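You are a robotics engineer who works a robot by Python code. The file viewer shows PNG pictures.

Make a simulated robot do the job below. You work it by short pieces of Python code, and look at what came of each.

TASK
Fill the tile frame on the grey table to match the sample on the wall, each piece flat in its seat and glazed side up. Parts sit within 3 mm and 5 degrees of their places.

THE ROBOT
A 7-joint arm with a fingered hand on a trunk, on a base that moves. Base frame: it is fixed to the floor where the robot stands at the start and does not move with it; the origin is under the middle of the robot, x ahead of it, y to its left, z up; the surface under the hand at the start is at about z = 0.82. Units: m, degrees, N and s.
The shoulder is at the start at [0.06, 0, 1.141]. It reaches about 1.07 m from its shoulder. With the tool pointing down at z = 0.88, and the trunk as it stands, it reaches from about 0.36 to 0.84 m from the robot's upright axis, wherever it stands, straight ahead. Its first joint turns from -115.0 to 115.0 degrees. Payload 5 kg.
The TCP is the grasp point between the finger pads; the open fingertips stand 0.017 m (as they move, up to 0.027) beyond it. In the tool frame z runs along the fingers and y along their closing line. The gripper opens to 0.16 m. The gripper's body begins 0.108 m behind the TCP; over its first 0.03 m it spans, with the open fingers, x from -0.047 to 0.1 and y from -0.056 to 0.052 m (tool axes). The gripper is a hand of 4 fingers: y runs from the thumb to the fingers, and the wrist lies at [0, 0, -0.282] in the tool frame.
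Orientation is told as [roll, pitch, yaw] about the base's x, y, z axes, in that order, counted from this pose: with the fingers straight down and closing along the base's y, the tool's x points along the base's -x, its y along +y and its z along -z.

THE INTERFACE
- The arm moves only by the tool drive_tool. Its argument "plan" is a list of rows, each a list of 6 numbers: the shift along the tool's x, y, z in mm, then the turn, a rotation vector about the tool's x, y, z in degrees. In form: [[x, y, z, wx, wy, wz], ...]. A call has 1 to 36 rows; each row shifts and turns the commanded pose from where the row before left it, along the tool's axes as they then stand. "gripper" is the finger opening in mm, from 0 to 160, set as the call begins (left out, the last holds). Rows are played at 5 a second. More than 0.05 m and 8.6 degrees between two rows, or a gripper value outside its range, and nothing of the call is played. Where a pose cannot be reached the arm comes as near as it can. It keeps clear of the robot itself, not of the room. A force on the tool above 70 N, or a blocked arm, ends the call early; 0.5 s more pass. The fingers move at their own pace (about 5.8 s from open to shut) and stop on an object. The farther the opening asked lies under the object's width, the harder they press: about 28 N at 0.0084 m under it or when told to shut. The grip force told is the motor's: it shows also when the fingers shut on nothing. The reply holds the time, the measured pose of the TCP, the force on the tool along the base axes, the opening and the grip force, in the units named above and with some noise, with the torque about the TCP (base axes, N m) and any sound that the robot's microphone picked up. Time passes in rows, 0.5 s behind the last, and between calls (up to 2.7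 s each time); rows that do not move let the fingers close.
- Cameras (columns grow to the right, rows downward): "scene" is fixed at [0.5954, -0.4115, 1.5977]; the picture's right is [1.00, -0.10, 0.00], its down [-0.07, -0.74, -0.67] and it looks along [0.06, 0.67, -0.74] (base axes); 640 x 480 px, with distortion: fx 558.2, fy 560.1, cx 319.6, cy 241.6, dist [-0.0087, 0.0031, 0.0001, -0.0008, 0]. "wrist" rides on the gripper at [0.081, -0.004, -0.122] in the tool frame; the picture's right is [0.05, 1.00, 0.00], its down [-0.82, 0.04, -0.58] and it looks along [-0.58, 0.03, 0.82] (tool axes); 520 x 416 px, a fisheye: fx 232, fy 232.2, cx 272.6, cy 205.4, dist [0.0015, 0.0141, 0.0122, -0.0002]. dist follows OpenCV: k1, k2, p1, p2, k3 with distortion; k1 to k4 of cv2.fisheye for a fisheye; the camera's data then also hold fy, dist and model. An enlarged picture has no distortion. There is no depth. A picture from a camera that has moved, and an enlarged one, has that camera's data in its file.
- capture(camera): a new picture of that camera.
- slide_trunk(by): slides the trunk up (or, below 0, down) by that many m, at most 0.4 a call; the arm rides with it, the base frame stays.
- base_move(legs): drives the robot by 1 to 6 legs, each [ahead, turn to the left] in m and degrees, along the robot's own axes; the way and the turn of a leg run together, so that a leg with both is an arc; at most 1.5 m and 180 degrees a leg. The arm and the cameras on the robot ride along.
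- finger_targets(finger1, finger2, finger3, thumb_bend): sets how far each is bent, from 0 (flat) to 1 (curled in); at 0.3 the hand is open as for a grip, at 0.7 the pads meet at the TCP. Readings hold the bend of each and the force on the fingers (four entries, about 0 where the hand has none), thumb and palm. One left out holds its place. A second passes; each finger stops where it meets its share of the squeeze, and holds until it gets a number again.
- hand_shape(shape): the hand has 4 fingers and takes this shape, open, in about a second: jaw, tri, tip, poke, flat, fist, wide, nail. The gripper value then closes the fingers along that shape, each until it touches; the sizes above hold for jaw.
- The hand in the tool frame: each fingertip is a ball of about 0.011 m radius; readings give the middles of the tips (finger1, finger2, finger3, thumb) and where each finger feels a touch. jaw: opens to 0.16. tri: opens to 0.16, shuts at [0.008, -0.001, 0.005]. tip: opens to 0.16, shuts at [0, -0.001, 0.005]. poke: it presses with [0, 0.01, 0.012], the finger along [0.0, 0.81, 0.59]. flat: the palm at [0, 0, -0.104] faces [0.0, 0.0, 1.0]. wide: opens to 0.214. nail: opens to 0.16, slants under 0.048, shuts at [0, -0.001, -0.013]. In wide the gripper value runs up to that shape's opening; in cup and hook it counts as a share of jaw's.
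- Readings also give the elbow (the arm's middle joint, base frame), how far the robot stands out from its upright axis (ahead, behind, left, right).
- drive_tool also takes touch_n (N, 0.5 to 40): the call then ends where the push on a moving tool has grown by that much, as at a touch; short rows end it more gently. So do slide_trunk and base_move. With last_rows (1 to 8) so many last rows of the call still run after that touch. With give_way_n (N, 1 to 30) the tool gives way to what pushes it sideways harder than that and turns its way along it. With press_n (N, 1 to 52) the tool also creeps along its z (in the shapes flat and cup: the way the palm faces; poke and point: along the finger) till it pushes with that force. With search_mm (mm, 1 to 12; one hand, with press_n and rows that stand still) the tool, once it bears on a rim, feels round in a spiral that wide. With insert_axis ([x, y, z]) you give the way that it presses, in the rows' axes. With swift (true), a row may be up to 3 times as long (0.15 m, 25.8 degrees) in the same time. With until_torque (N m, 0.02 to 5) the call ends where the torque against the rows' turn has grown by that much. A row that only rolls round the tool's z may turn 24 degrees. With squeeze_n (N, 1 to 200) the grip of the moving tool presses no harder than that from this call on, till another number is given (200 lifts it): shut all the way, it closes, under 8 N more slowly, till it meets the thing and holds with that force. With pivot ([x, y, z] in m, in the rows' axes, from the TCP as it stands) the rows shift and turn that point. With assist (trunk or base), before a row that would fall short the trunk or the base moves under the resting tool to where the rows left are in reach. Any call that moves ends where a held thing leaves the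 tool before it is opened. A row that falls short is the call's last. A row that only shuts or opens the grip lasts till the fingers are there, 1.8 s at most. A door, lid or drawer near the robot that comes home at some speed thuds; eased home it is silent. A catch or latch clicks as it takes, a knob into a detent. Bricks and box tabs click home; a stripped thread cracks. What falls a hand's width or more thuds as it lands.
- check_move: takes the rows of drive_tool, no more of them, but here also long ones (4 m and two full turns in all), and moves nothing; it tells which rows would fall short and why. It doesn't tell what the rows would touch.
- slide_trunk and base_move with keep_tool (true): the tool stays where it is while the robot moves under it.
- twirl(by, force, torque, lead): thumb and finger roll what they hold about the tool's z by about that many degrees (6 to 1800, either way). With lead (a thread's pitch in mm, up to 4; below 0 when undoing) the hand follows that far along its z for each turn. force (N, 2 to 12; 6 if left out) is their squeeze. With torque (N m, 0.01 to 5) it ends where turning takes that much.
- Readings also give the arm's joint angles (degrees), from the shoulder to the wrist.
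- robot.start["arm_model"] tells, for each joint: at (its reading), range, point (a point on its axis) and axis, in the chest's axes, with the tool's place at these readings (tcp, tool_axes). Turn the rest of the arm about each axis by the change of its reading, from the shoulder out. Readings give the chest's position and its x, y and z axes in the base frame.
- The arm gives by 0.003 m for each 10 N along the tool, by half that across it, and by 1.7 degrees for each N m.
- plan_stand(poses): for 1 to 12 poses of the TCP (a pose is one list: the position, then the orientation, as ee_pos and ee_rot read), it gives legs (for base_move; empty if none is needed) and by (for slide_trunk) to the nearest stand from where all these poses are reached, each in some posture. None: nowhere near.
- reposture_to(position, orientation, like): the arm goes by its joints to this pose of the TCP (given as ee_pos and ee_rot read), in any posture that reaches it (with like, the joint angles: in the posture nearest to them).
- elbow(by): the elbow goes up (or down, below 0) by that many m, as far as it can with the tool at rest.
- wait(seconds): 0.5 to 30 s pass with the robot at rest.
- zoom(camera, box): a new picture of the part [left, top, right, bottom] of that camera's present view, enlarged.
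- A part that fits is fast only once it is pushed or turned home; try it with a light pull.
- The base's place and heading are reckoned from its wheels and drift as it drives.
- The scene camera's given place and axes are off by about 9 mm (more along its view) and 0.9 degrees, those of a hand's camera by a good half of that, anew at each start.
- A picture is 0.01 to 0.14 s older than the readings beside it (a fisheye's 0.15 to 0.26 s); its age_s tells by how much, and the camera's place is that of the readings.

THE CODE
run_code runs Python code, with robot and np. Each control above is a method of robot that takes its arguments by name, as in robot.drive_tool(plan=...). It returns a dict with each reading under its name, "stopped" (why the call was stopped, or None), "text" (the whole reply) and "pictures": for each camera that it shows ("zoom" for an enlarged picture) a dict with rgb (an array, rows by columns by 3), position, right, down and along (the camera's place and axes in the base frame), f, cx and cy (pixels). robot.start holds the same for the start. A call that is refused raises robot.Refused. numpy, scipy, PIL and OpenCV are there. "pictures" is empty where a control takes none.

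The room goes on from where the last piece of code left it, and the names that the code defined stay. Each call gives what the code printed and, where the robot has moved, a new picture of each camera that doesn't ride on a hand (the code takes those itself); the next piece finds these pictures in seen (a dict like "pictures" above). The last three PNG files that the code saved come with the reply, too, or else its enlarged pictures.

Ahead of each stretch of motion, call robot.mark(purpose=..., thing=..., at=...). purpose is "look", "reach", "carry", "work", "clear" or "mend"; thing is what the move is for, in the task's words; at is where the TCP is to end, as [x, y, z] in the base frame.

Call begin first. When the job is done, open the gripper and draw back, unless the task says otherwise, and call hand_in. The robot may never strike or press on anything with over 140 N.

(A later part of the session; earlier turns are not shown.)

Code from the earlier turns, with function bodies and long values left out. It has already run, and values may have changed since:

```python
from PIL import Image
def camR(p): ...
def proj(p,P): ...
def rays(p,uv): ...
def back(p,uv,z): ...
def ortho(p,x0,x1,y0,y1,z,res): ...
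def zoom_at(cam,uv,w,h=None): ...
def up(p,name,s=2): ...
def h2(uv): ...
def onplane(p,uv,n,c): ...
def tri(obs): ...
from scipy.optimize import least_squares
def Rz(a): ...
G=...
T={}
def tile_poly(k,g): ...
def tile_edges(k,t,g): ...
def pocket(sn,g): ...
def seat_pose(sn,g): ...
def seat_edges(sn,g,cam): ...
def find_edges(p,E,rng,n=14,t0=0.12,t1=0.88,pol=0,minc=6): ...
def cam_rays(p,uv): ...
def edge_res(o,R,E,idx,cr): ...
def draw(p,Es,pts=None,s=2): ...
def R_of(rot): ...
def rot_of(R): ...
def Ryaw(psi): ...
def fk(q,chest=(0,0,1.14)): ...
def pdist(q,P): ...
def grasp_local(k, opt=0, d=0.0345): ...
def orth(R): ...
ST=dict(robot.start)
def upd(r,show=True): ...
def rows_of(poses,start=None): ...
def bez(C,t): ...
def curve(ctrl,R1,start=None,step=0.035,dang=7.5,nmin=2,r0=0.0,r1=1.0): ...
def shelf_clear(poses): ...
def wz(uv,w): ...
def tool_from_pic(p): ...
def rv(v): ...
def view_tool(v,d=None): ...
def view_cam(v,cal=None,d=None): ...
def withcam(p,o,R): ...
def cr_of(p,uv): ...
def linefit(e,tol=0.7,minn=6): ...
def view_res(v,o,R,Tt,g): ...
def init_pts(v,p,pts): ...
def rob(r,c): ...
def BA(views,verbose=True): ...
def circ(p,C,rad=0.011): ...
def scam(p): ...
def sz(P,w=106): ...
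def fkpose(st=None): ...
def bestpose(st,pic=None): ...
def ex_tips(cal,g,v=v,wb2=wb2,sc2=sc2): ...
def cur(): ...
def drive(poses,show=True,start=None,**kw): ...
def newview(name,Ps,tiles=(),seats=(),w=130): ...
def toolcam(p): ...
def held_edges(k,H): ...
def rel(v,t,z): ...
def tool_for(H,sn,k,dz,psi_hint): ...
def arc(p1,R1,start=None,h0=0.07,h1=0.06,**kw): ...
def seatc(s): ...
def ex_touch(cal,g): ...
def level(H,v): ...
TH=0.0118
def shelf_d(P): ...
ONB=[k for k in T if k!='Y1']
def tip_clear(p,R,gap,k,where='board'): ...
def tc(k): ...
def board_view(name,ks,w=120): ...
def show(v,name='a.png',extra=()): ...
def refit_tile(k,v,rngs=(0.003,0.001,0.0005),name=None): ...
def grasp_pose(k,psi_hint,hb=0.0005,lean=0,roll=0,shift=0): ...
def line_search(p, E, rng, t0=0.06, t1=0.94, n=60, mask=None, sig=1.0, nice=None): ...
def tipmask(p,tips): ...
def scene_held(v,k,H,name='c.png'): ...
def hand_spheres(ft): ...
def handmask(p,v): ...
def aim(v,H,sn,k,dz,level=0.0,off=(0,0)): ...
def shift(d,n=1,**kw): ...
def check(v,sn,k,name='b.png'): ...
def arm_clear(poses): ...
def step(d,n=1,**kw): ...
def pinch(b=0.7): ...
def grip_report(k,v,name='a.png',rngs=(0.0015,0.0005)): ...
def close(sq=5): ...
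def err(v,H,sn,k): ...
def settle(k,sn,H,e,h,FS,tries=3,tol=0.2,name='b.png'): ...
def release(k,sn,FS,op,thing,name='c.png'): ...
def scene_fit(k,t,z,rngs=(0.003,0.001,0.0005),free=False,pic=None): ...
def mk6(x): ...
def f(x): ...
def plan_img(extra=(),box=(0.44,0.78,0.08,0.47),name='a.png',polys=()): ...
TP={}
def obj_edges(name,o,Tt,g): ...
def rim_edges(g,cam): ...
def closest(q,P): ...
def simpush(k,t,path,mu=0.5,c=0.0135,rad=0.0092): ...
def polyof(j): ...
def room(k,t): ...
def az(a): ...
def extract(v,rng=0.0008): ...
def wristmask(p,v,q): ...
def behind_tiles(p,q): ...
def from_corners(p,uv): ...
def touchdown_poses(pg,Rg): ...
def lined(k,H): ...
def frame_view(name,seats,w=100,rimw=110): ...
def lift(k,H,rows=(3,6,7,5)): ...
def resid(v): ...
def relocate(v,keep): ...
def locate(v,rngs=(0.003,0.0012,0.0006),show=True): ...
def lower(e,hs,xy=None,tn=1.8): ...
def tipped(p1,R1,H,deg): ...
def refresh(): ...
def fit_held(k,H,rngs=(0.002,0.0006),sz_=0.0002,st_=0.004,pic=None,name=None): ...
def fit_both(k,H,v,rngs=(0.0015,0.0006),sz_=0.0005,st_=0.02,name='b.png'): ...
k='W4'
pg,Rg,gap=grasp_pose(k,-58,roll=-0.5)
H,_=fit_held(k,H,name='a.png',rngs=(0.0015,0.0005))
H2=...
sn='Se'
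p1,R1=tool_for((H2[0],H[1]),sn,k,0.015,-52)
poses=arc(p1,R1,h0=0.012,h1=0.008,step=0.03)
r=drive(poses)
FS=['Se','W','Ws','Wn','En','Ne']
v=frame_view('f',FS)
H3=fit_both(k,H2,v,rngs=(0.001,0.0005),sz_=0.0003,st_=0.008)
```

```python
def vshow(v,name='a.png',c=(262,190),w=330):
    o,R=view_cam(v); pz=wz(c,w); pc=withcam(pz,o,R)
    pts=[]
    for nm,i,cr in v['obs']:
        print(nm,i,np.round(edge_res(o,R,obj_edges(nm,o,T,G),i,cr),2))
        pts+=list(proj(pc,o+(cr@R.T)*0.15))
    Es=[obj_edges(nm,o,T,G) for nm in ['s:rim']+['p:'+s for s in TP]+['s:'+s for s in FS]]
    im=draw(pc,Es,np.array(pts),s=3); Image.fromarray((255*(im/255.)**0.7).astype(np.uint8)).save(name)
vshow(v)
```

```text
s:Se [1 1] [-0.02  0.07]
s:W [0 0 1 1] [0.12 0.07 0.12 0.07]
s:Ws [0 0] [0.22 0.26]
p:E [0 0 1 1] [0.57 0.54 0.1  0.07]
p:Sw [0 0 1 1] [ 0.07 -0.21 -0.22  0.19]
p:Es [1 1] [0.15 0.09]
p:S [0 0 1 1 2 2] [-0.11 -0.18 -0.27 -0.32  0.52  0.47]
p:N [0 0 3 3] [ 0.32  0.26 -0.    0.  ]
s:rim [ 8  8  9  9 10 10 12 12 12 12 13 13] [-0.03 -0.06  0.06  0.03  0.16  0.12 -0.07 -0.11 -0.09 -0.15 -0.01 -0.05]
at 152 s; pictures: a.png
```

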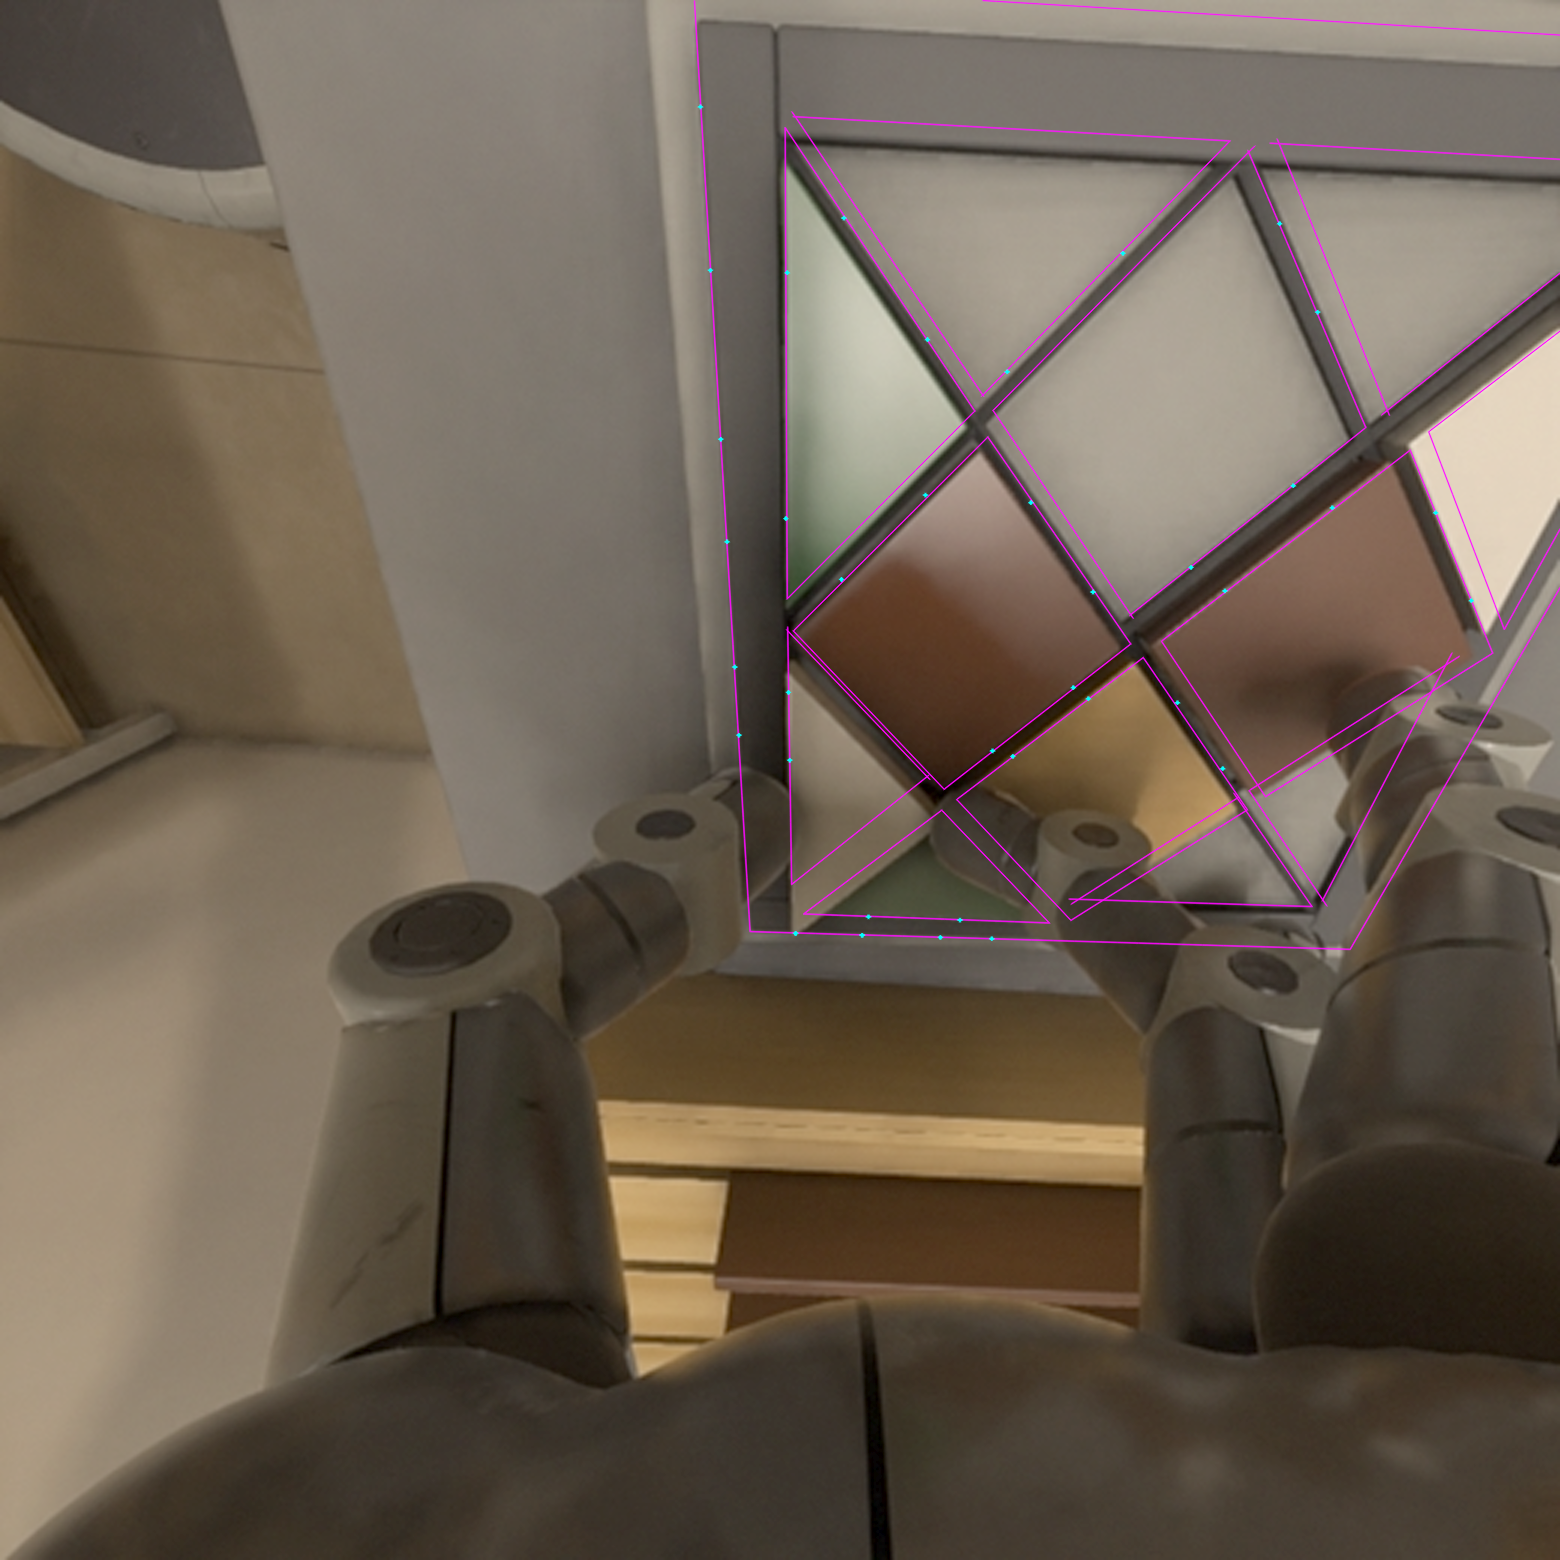

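```python
import time
locate1=locate
def locate_ms(v):
    best=None
    for d0 in ([0,0,0],[0,0,1.3],[0,0,-1.3],[1,0,0],[-1,0,0],[0,1,0],[0,-1,0]):
        v['d']=np.r_[np.array(d0)/1000,0,0,0]
        try: locate1(v,(0.0012,0.0008,0.0006),show=False)
        except Exception as ex: continue
        r=view_res(v,*view_cam(v),T,G); s=np.exp(-(r/0.2)**2).sum()
        if best is None or s>best[0]: best=(s,v['d'].copy())
    v['d']=best[1]; locate1(v,(0.0006,))
def frame_view(name,seats,w=100,rimw=110):
    fo=np.array([G['fx'],G['fy'],G['fz']]); Rf=Rz(G['fa']); v=newview(name,[],[],[]); fc=withcam(v['full'],*view_cam(v)); pics=[]
    def vis(P):
        uv=proj(fc,P); d=np.array(P)-fc['position']; return d@fc['along']/np.linalg.norm(d)>0.72 and 20<uv[0,1]<320
    for s in seats:
        if vis(seatc(s)): pics.append({**wz(proj(fc,seatc(s))[0],w),'only':['s:'+s]})
    for s in TP:
        if vis(seatc(s)): pics.append({**wz(proj(fc,np.array(seatc(s))+[0,0,TH])[0],w+15),'only':['p:'+s]})
    for a,b in((1,.5),(1,-.5),(-1,.5),(-1,-.5),(.5,1),(-.5,1),(.5,-1),(-.5,-1)):
        P=fo+Rf@[a*G['Lo'],b*G['Lo'],0]
        if vis(P): pics.append({**wz(proj(fc,P)[0],rimw),'only':['s:rim']})
    v['pics']=pics; locate_ms(v); return v
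FS=['W','Ws','Wn','En','Ne']
t0=time.time(); v=frame_view('f',FS); print(time.time()-t0); vshow(v)
H3=fit_both(k,H2,v,rngs=(0.001,0.0005),sz_=0.0003,st_=0.008); e=err(v,H3,sn,k); err(v,H2,sn,k)
```

```text
locate f 26 med 0.078 out 2 [-1.93 -0.36 -0.05 -1.73 -0.18  2.21]
11.201622247695923
s:W [0 0 1 1 2 2] [ 0.07  0.    0.11  0.04  0.03 -0.02]
s:Ws [0 0] [0.08 0.02]
p:E [0 0 1 1 3 3] [-0.36 -0.44 -0.02 -0.06 -0.07 -0.08]
p:Sw [2 2] [ 0.06 -0.05]
p:S [0 0 1 1 2 2] [-0.08 -0.15 -0.06 -0.11 -0.16 -0.14]
p:N [0 0 3 3] [0.25 0.17 0.13 0.12]
both W4 [0.158, 0.37, 0.188] [0.028, 0.015, 0.019] res [ 0.1   0.05  0.04 -0.06 -0.02 -0.02 -0.12 -0.16  0.08  0.08  0.09  0.08] d mm [ 0.05 -0.97 -1.65] deg [-0.12  0.13 -0.12] bias [0.28 0.22]
tile vs seat: xy mm [ 0.31 -1.39] height 14.33 yaw 0.15 tilt [-0.17  0.6 ] gaps [2.11 0.11 0.24] corner z [14.3 14.1 14.7]
tile vs seat: xy mm [-0.33 -0.61] height 15.98 yaw 0.27 tilt [-0.2   0.42] gaps [1.38 0.01 0.9 ] corner z [15.9 15.7 16.3]
at 152 s; pictures: a.png, b.png
```

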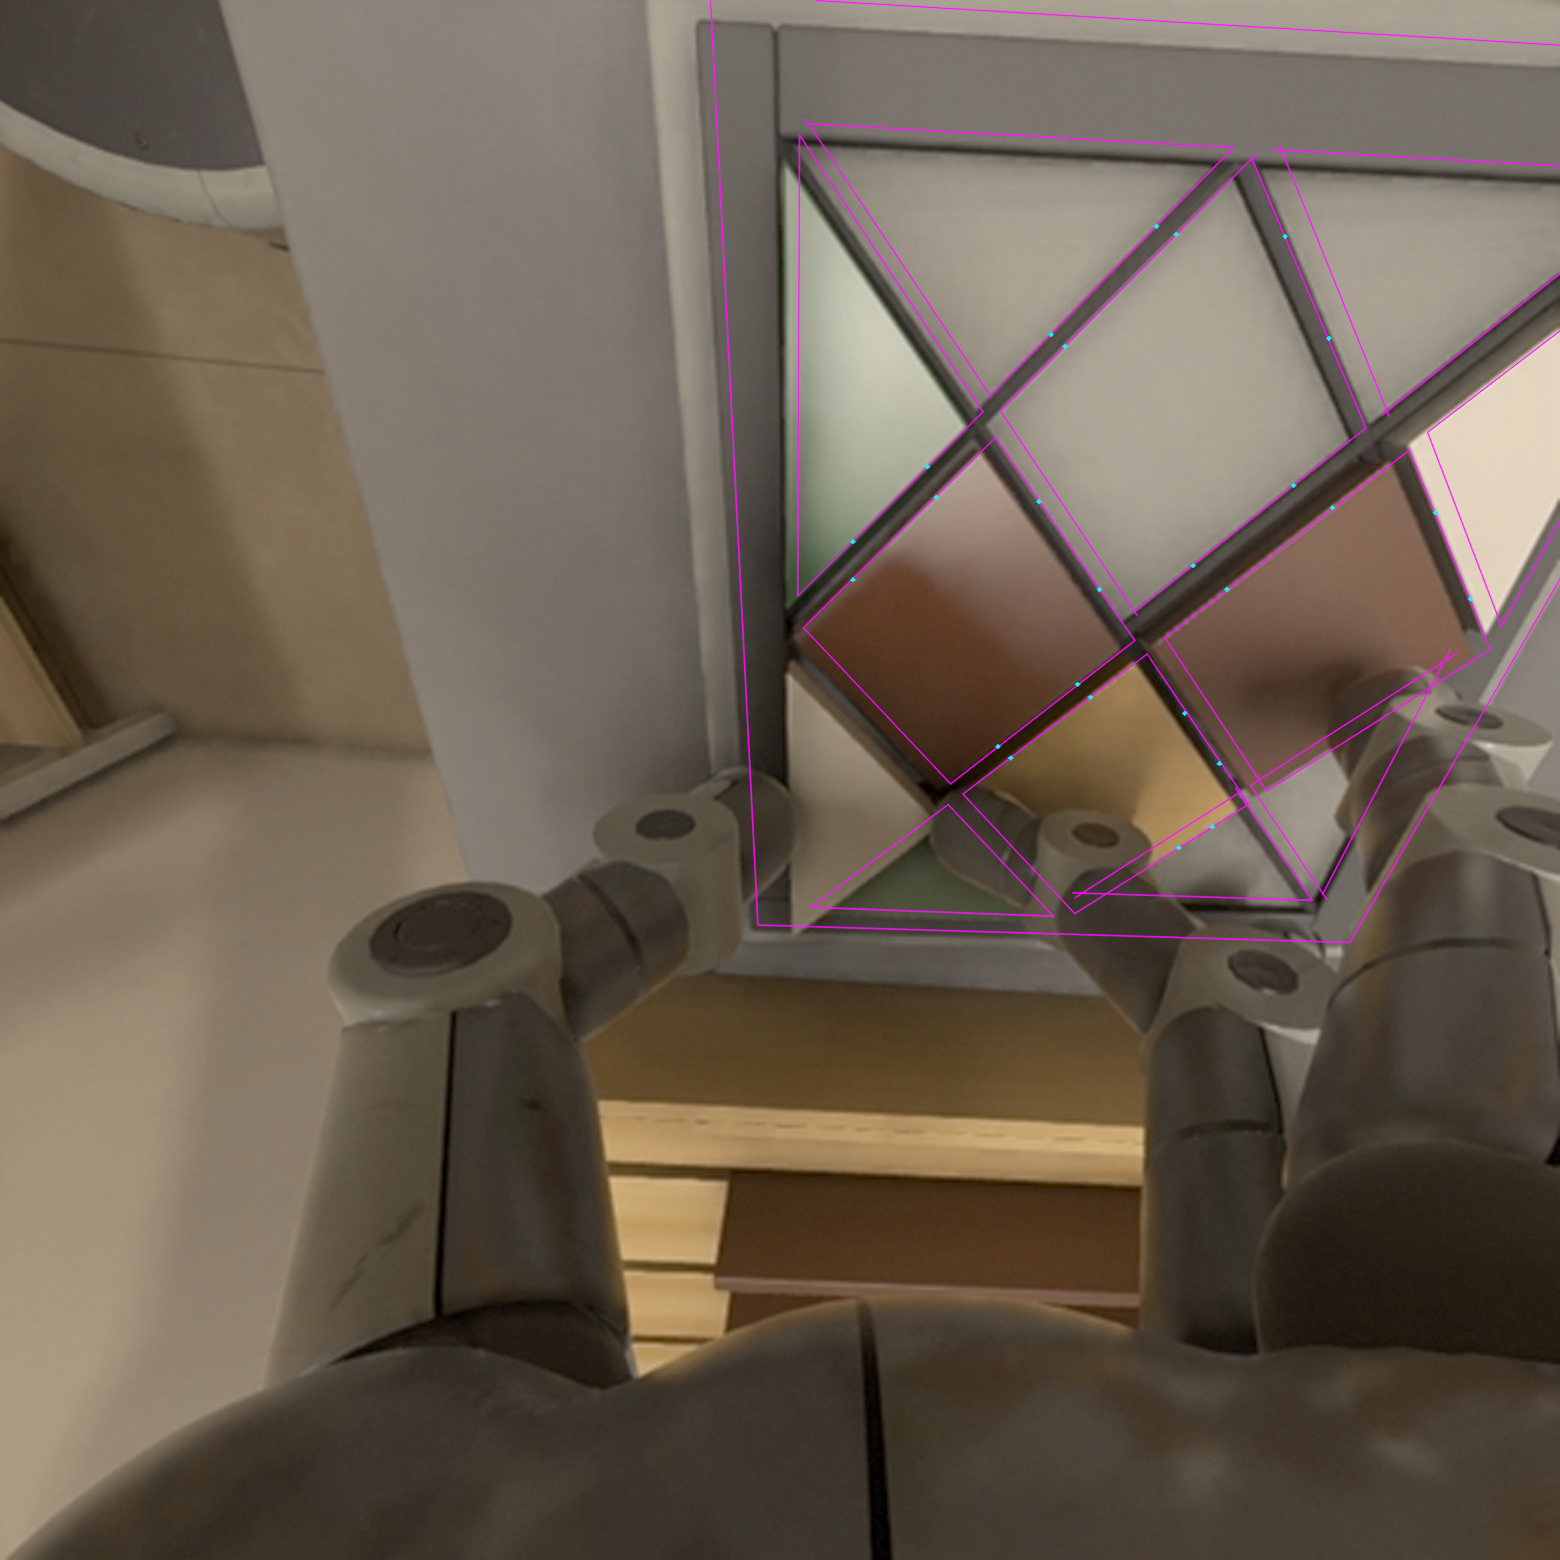

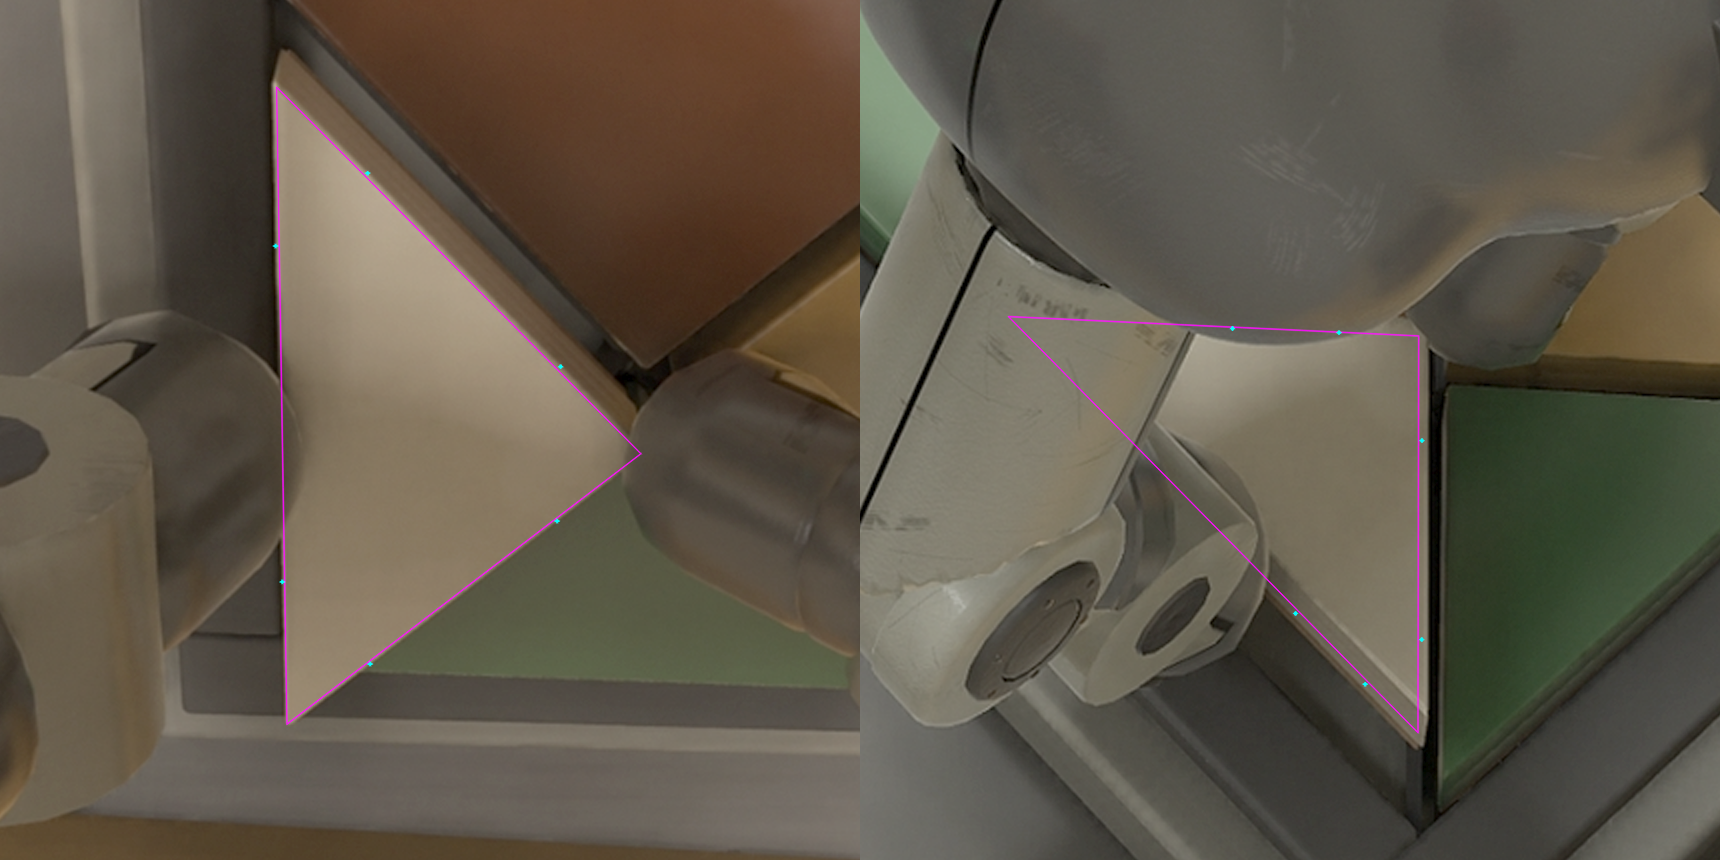

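```python
pz=wz((262,190),330)
uv=(np.array([[980,453],[941,789],[1122,645],[1137,665],[1237,808],[1393,472],[1153,647],[1472,660],[785,160],[968,425]])+0.5)/3-0.5
o,R=view_cam(v); allP=np.vstack([obj_edges('p:'+s,o,T,G)[:,0] for s in('S','S','S','E','E','N','N','N','Sw','Sw')])
P=[]
for q,s in zip(uv,('S','S','S','E','E','N','N','N','Sw','Sw')):
    C=obj_edges('p:'+s,o,T,G)[:,0]; P.append(C[np.argmin(np.linalg.norm(proj(withcam(pz,o,R),C)-q,axis=1))])
P=np.array(P)
f=lambda d:np.r_[(proj(withcam(pz,*view_cam(v,None,d)),P)-uv).ravel()/0.5,d/([0.005]*3+[0.01]*3)]
s=least_squares(f,np.zeros(6),x_scale=1e-3); print(s.x*1000,np.round(s.fun,1))
print(v['tp'],rot_of(v['tR']),ST['ee_pos'],ST['ee_rot'])
v['d']=s.x.copy(); locate1(v,(0.001,0.0006)); vshow(v)
```

```text
[ -2.0999   3.0459   1.5895 -13.7087  -1.4362   1.4509] [ 1.6 -0.4 -0.1  0.4 -0.4  3.6 -2.3 -1.  -0.9  1.5 -1.  -4.8 -1.2  0.5  1.  -0.2  1.4 -0.5  1.1  1.8 -0.4  0.6  0.3 -1.4 -0.1  0.1]
[ 0.6795 -0.0658  0.8703] [ 0.707  -0.3112 44.3928] [0.6788, -0.0651, 0.8707] [0.2, -0.1, -52.8]
locate f 58 med 0.067 out 3 [-1.67  2.74 -0.11  0.46  1.74  0.04]
s:W [0 0 1 1 2 2 3 3] [ 0.07  0.07  0.04  0.05 -0.02 -0.02  0.01  0.01]
s:Ws [0 0 1 1 2 2] [ 0.07  0.07 -0.09 -0.1   0.01  0.01]
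s:En [2 2] [-0.02 -0.  ]
s:Ne [0 0] [0.01 0.  ]
p:E [0 0 1 1] [0.21 0.25 0.05 0.07]
p:Sw [0 0 1 1 2 2] [-0.45 -0.46 -0.35  0.14 -0.07 -0.14]
p:Es [1 1] [ 0.02 -0.01]
p:S [0 0 1 1 2 2] [-0.19 -0.21  0.19  0.22 -0.09 -0.01]
p:N [0 0 1 1 3 3] [0.16 0.13 0.09 0.11 0.06 0.08]
s:rim [ 2  2  7  7  8  8  9  9 10 10 12 12 12 12 13 13] [-0.03 -0.02 -0.02 -0.03 -0.12 -0.11 -0.11 -0.11 -0.06 -0.08 -0.04 -0.04 -0.06 -0.08 -0.04 -0.06]
at 152 s; pictures: a.png
```

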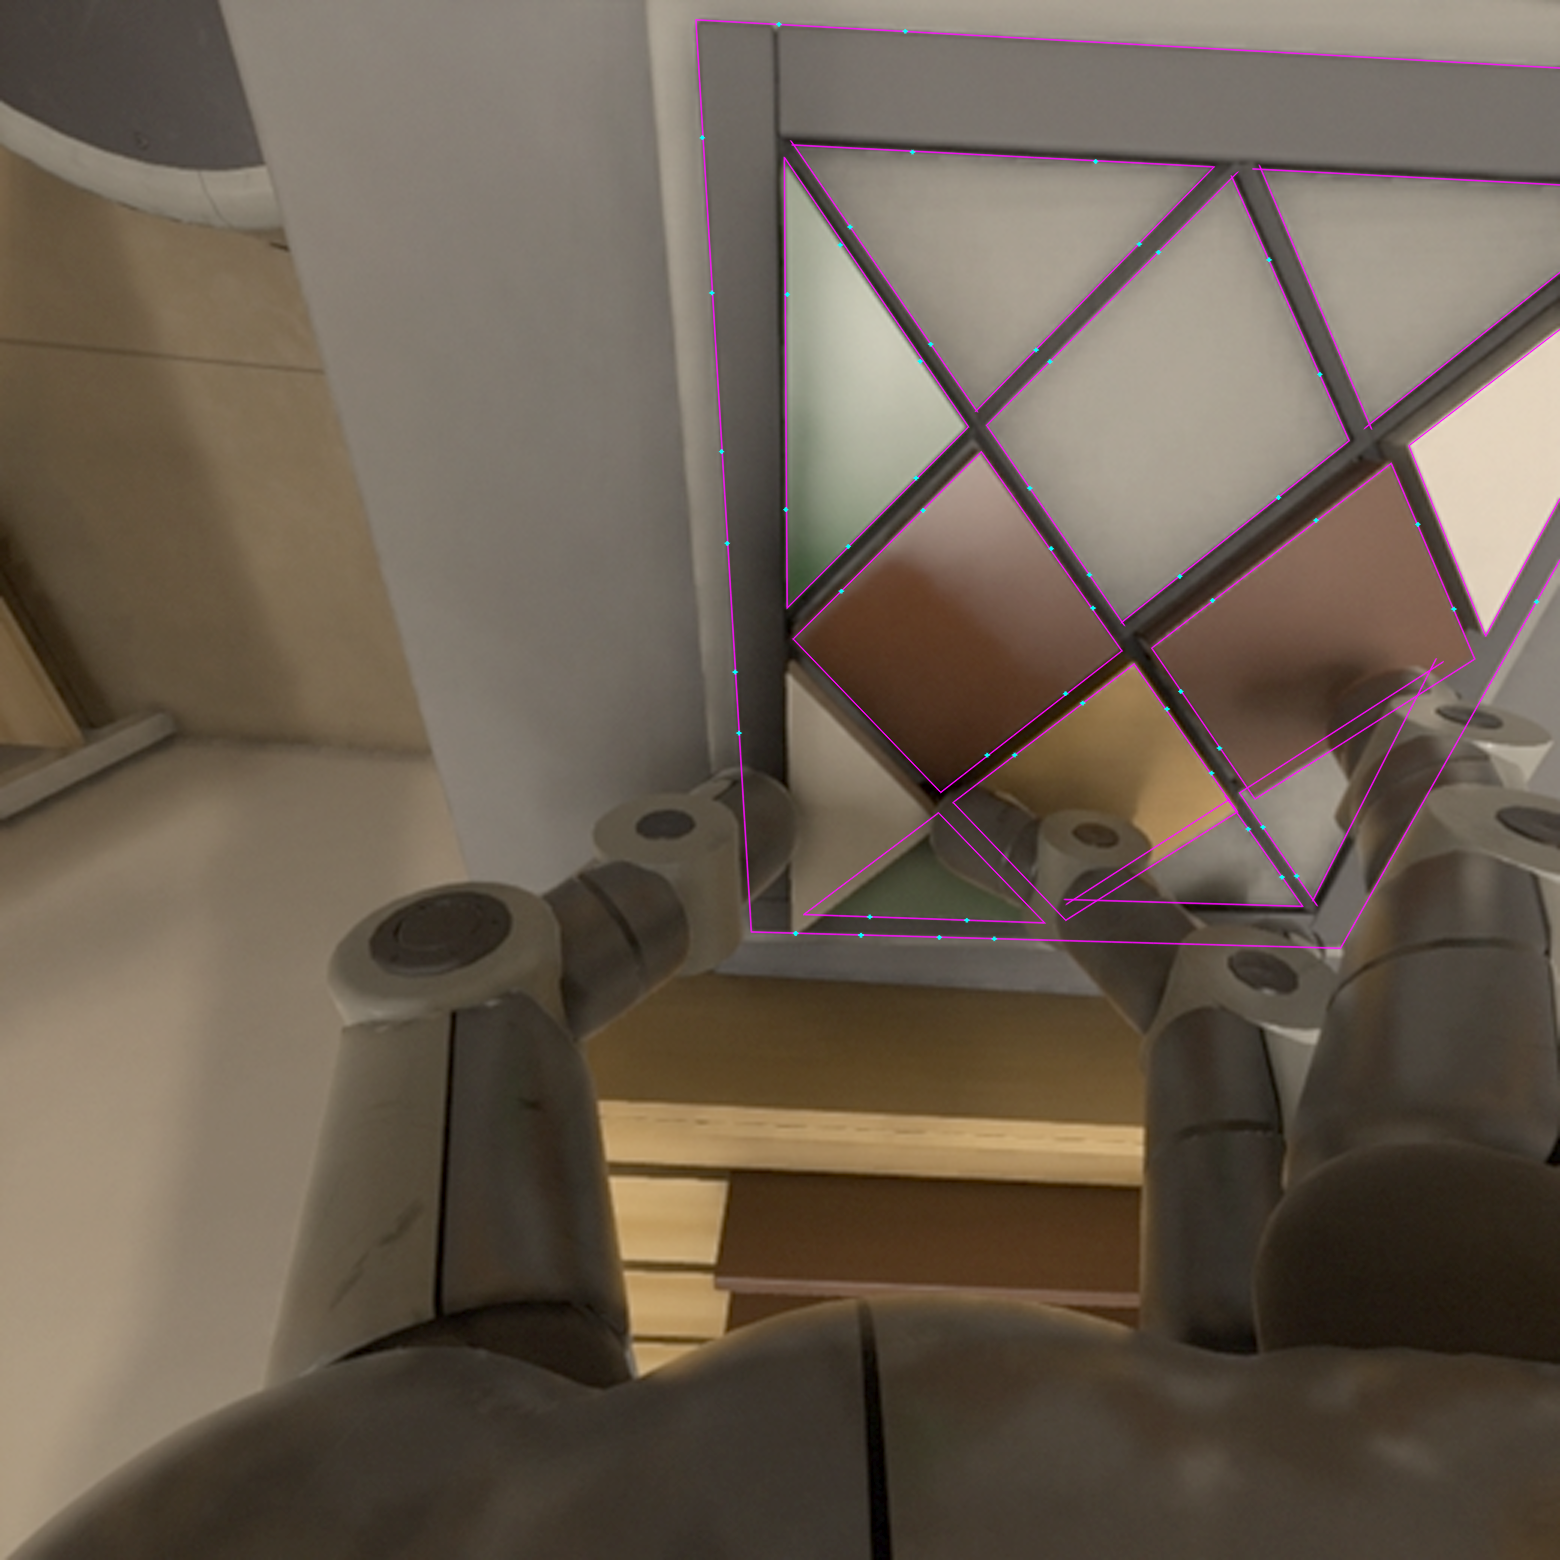

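```python
def locate1(v,rngs=(0.003,0.0012,0.0006),show=True,sp=0.0018):
    for rng in rngs:
        extract(v,rng); wt=np.concatenate([np.full(len(i),0.35 if nm=='s:rim' else 0.7 if nm.startswith('p:') else 1.) for nm,i,c in v['obs']])
        f=lambda d: np.r_[rob(wt*view_res(v,*view_cam(v,None,d),T,G)/(rng*200),1.5),d/([sp]*3+[0.002,0.002,0.004])]
        v['d']=least_squares(f,v['d'],x_scale=1e-3).x
    r=view_res(v,*view_cam(v),T,G)
    if show: print('locate',v['name'],len(r),'med',round(np.median(np.abs(r)),3),'out',int((np.abs(r)>0.3).sum()),np.round(v['d']*1000,2))
def locate_ms(v):
    best=None
    for d0 in [[0,0,0],[0,0,1.5],[0,0,-1.5]]+[[r_*np.cos(a),r_*np.sin(a),0] for r_,n in((1.6,5),(3.2,9)) for a in np.arange(n)*2*np.pi/n]:
        v['d']=np.r_[np.array(d0)/1000,0,0,0]
        try: locate1(v,(0.0012,0.0007),show=False)
        except Exception as ex: continue
        r=view_res(v,*view_cam(v),T,G); s=np.exp(-(r/0.2)**2).sum()
        if best is None or s>best[0]: best=(s,v['d'].copy())
    v['d']=best[1]; locate1(v,(0.0007,0.0006))
locate_ms(v)
H3=fit_both(k,H2,v,rngs=(0.001,0.0005),sz_=0.0003,st_=0.008); e=err(v,H3,sn,k); err(v,H2,sn,k)
```

```text
locate f 58 med 0.066 out 3 [-1.69  2.76 -0.1   0.18  1.51 -0.06]
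both W4 [0.157, 0.364, 0.188] [0.009, 0.104, 0.007] res [ 0.07  0.05  0.04 -0.   -0.05 -0.03 -0.14 -0.11 -0.05  0.05  0.14  0.14] d mm [ 0.09 -0.82 -1.41] deg [-0.15  0.33 -0.04] bias [0.25 0.11]
tile vs seat: xy mm [0.41 1.89] height 14.53 yaw 0.1 tilt [0.07 0.63] gaps [-1.15  2.22  0.58] corner z [14.4 14.4 14.9]
tile vs seat: xy mm [-0.13  2.55] height 15.93 yaw 0.14 tilt [-0.1   0.31] gaps [-1.75  2.18  1.17] corner z [15.9 15.8 16.1]
at 152 s; pictures: b.png
```

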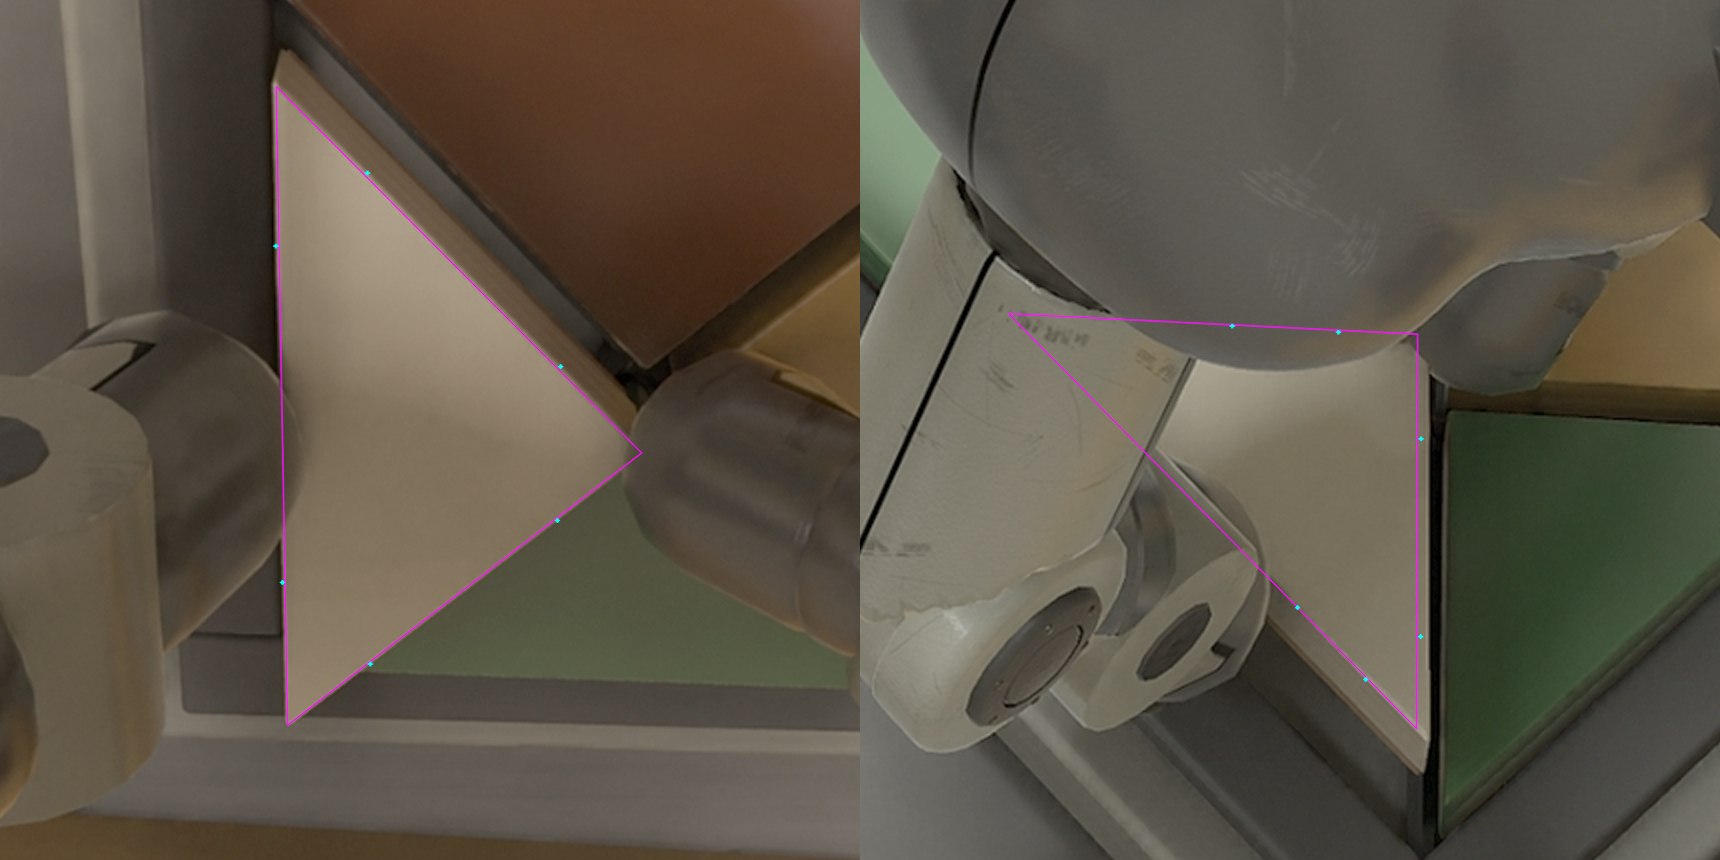

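```python
ims=[]
for P_,w_ in(([0.70,-0.08,0.84],110),([0.62,0.0,0.84],110),([0.79,-0.02,0.84],110),([0.53,0.18,0.837],110)):
    pc=scam(sz(P_,w_)); o=pc['position']
    ims.append(draw(pc,[obj_edges(nm,o,T,G) for nm in ['s:rim']+['p:'+s for s in TP]]+[tile_edges(j,T[j],G) for j in ONB],s=1.4))
im=np.vstack([np.hstack(ims[:2]),np.hstack(ims[2:])]); Image.fromarray((255*(im/255.)**0.7).astype(np.uint8)).save('a.png')
print({k_:x for k_,x in ST.items() if k_ not in('pictures','text','arm_model')})
```

```text
{'stopped': None, 't': 151.6, 'ee_pos': [0.6788, -0.0651, 0.8707], 'ee_rot': [0.2, -0.1, -52.8], 'wrist_force': [0.8, 0.0, -0.5], 'wrist_torque': [0.01, -0.01, 0.01], 'opening': 0.029, 'finger_force': 5.0, 'shape': 'tip', 'bend': [0.22, 0.63, 0.22, 0.63], 'finger forces': [0.0, 4.4, 0.1, 0.0, 4.3, 0.1], 'fingertips': [[0.0298, 0.1006, 0.002], [0.0004, 0.0248, 0.0063], [-0.0303, 0.1012, 0.0023], [0.0002, -0.0266, 0.0035]], 'joint angles': [11.0, 45.5, 7.2, 86.6, -21.7, 56.1, -53.7], 'elbow': [0.3604, -0.0508, 1.383], 'trunk travel left (down, up)': [-0.75, 0.24], 'robot x, y, heading': [0.0015, 0.0028, 0.1], 'stands out': [0.795, 0.302, 0.345, 0.345], 'chest position': [-0.0002, -0.001, 1.1406], 'chest axes': [[1.0, 0.0, -0.0002], [0.0, 1.0, 0.0001], [0.0002, -0.0001, 1.0]], "joints allow a turn about the tool's z of": [310.0, -140.0], 'touch': [None, [0.0011, 0.0161, 0.0066], None, [-0.0006, -0.0172, 0.0069]], 'stopped in row 10': "the force on the tool changed by as much as was asked; the commanded pose now lies on the row's line, as far along as the tool got", 'mean force': [-0.52, -0.31, 2.24], 'stopped in row 8': "the force on the tool changed by as much as was asked; the commanded pose now lies on the row's line, as far along as the tool got", 'stopped in row 3':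 'the held thing left the tool; the commanded pose is now the measured one', 'stopped in row 13': "the force on the tool changed by as much as was asked; the commanded pose now lies on the row's line, as far along as the tool got", 'stopped in row 9': "the force on the tool changed by as much as was asked; the commanded pose now lies on the row's line, as far along as the tool got", 'a touch in row 8; it went on from row 10': '', 'stopped in row 1': 'the held thing left the tool; the commanded pose is now the measured one', 'stopped in row 5': "the force on the tool changed by as much as was asked; the commanded pose now lies on the row's line, as far along as the tool got", 'stopped in row 14': "the force on the tool changed by as much as was asked; the commanded pose now lies on the row's line, as far along as the tool got", 'stopped in row 4': "the force on the tool changed by as much as was asked; the commanded pose now lies on the row's line, as far along as the tool got", 'stopped in row 6': "the force on the tool changed by as much as was asked; the commanded pose now lies on the row's line, as far along as the tool got", 'stopped in row 7': "the force on the tool changed by as much as was asked; the commanded pose now lies on the row's line, as far along as the tool got"}
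at 152 s; pictures: a.png
```

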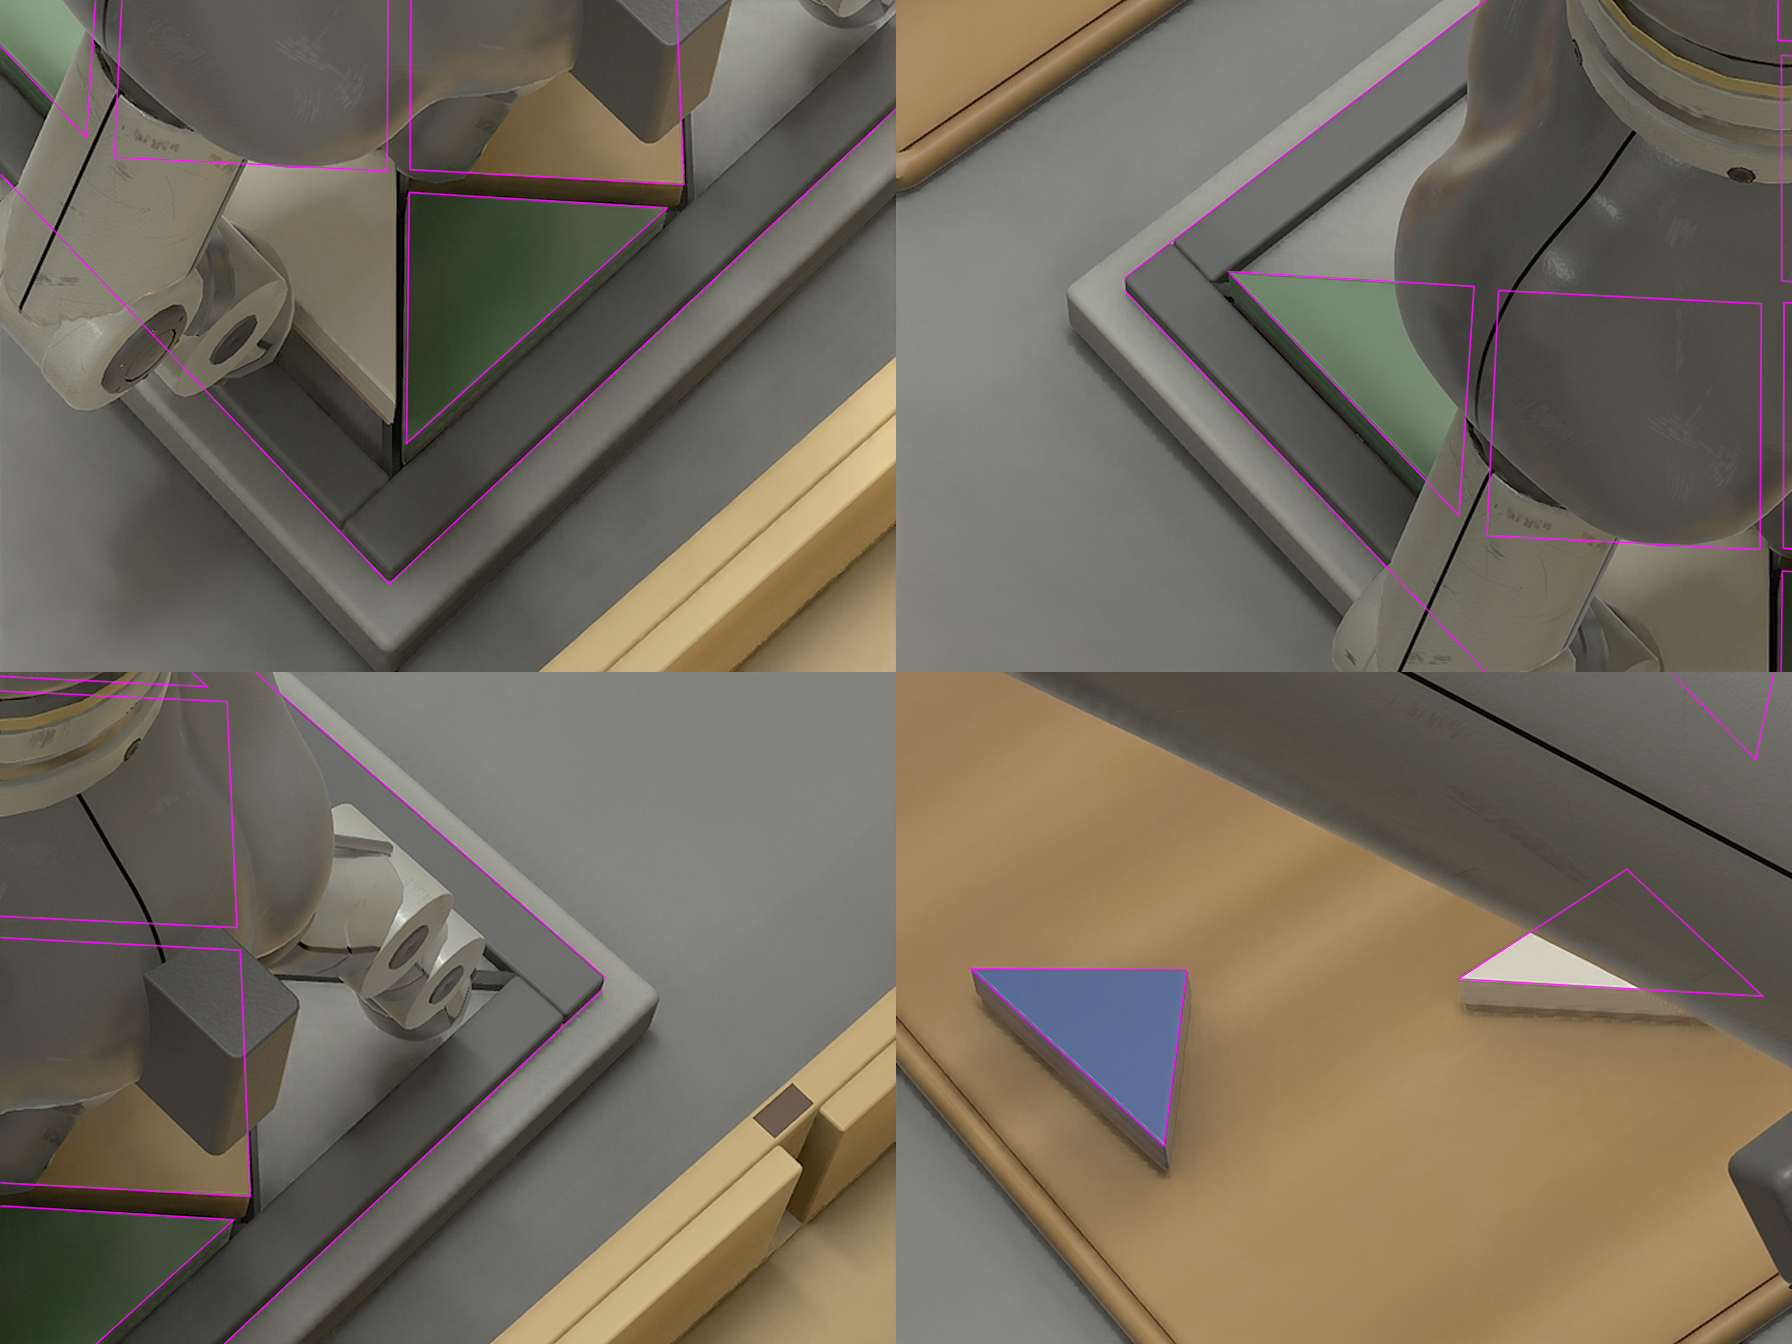

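```python
print({k_:x for k_,x in v['full'].items() if k_!='rgb'})
upd(robot.wait(seconds=0.5))
v=frame_view('f',FS); H3=fit_both(k,H2,v,rngs=(0.001,0.0005),sz_=0.0003,st_=0.008); e=err(v,H3,sn,k); err(v,H2,sn,k)
```

```text
{'position': array([ 0.627 , -0.0043,  0.993 ]), 'right': array([0.7623, 0.6472, 0.0047]), 'down': array([ 0.5259, -0.6237,  0.5784]), 'along': array([ 0.3773, -0.4384, -0.8157]), 'f': 232.0, 'cx': 272.6, 'cy': 205.4, 'fy': 232.2, 'dist': array([ 0.0015,  0.0141,  0.0122, -0.0002]), 'model': 'fisheye', 'age_s': 0.197}
{'t': 152.1, 'stopped': None, 'ee_pos': [0.6785, -0.0646, 0.8708], 'ee_rot': [0.3, -0.2, -52.6], 'wrist_force': [0.4, -1.0, 0.3], 'opening': 0.029, 'finger_force': 4.9, 'finger forces': [0.0, 4.4, 0.1, 0.1, 4.4, 0.0], 'joint angles': [11.0, 45.5, 7.2, 86.8, -21.7, 55.9, -53.5]}
locate f 58 med 0.06 out 4 [ 0.67  0.64 -0.67 -0.13  0.83  1.38]
both W4 [0.159, 0.38, 0.188] [0.017, 0.121, 0.666] res [ 0.04  0.03  0.01 -0.04 -0.01  0.   -0.11 -0.11 -0.01  0.01  0.   -0.01] d mm [ 0.04 -0.46 -0.91] deg [-0.31  0.21 -0.03] bias [ 0.19 -0.11]
tile vs seat: xy mm [1.66 0.29] height 13.86 yaw 0.11 tilt [-0.15  0.74] gaps [ 0.28  2.23 -0.87] corner z [13.7 13.6 14.3]
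tile vs seat: xy mm [1.34 0.71] height 14.76 yaw 0.14 tilt [-0.12  0.37] gaps [-0.11  2.22 -0.52] corner z [14.7 14.6 15. ]
at 152 s; pictures: scene, b.png
```

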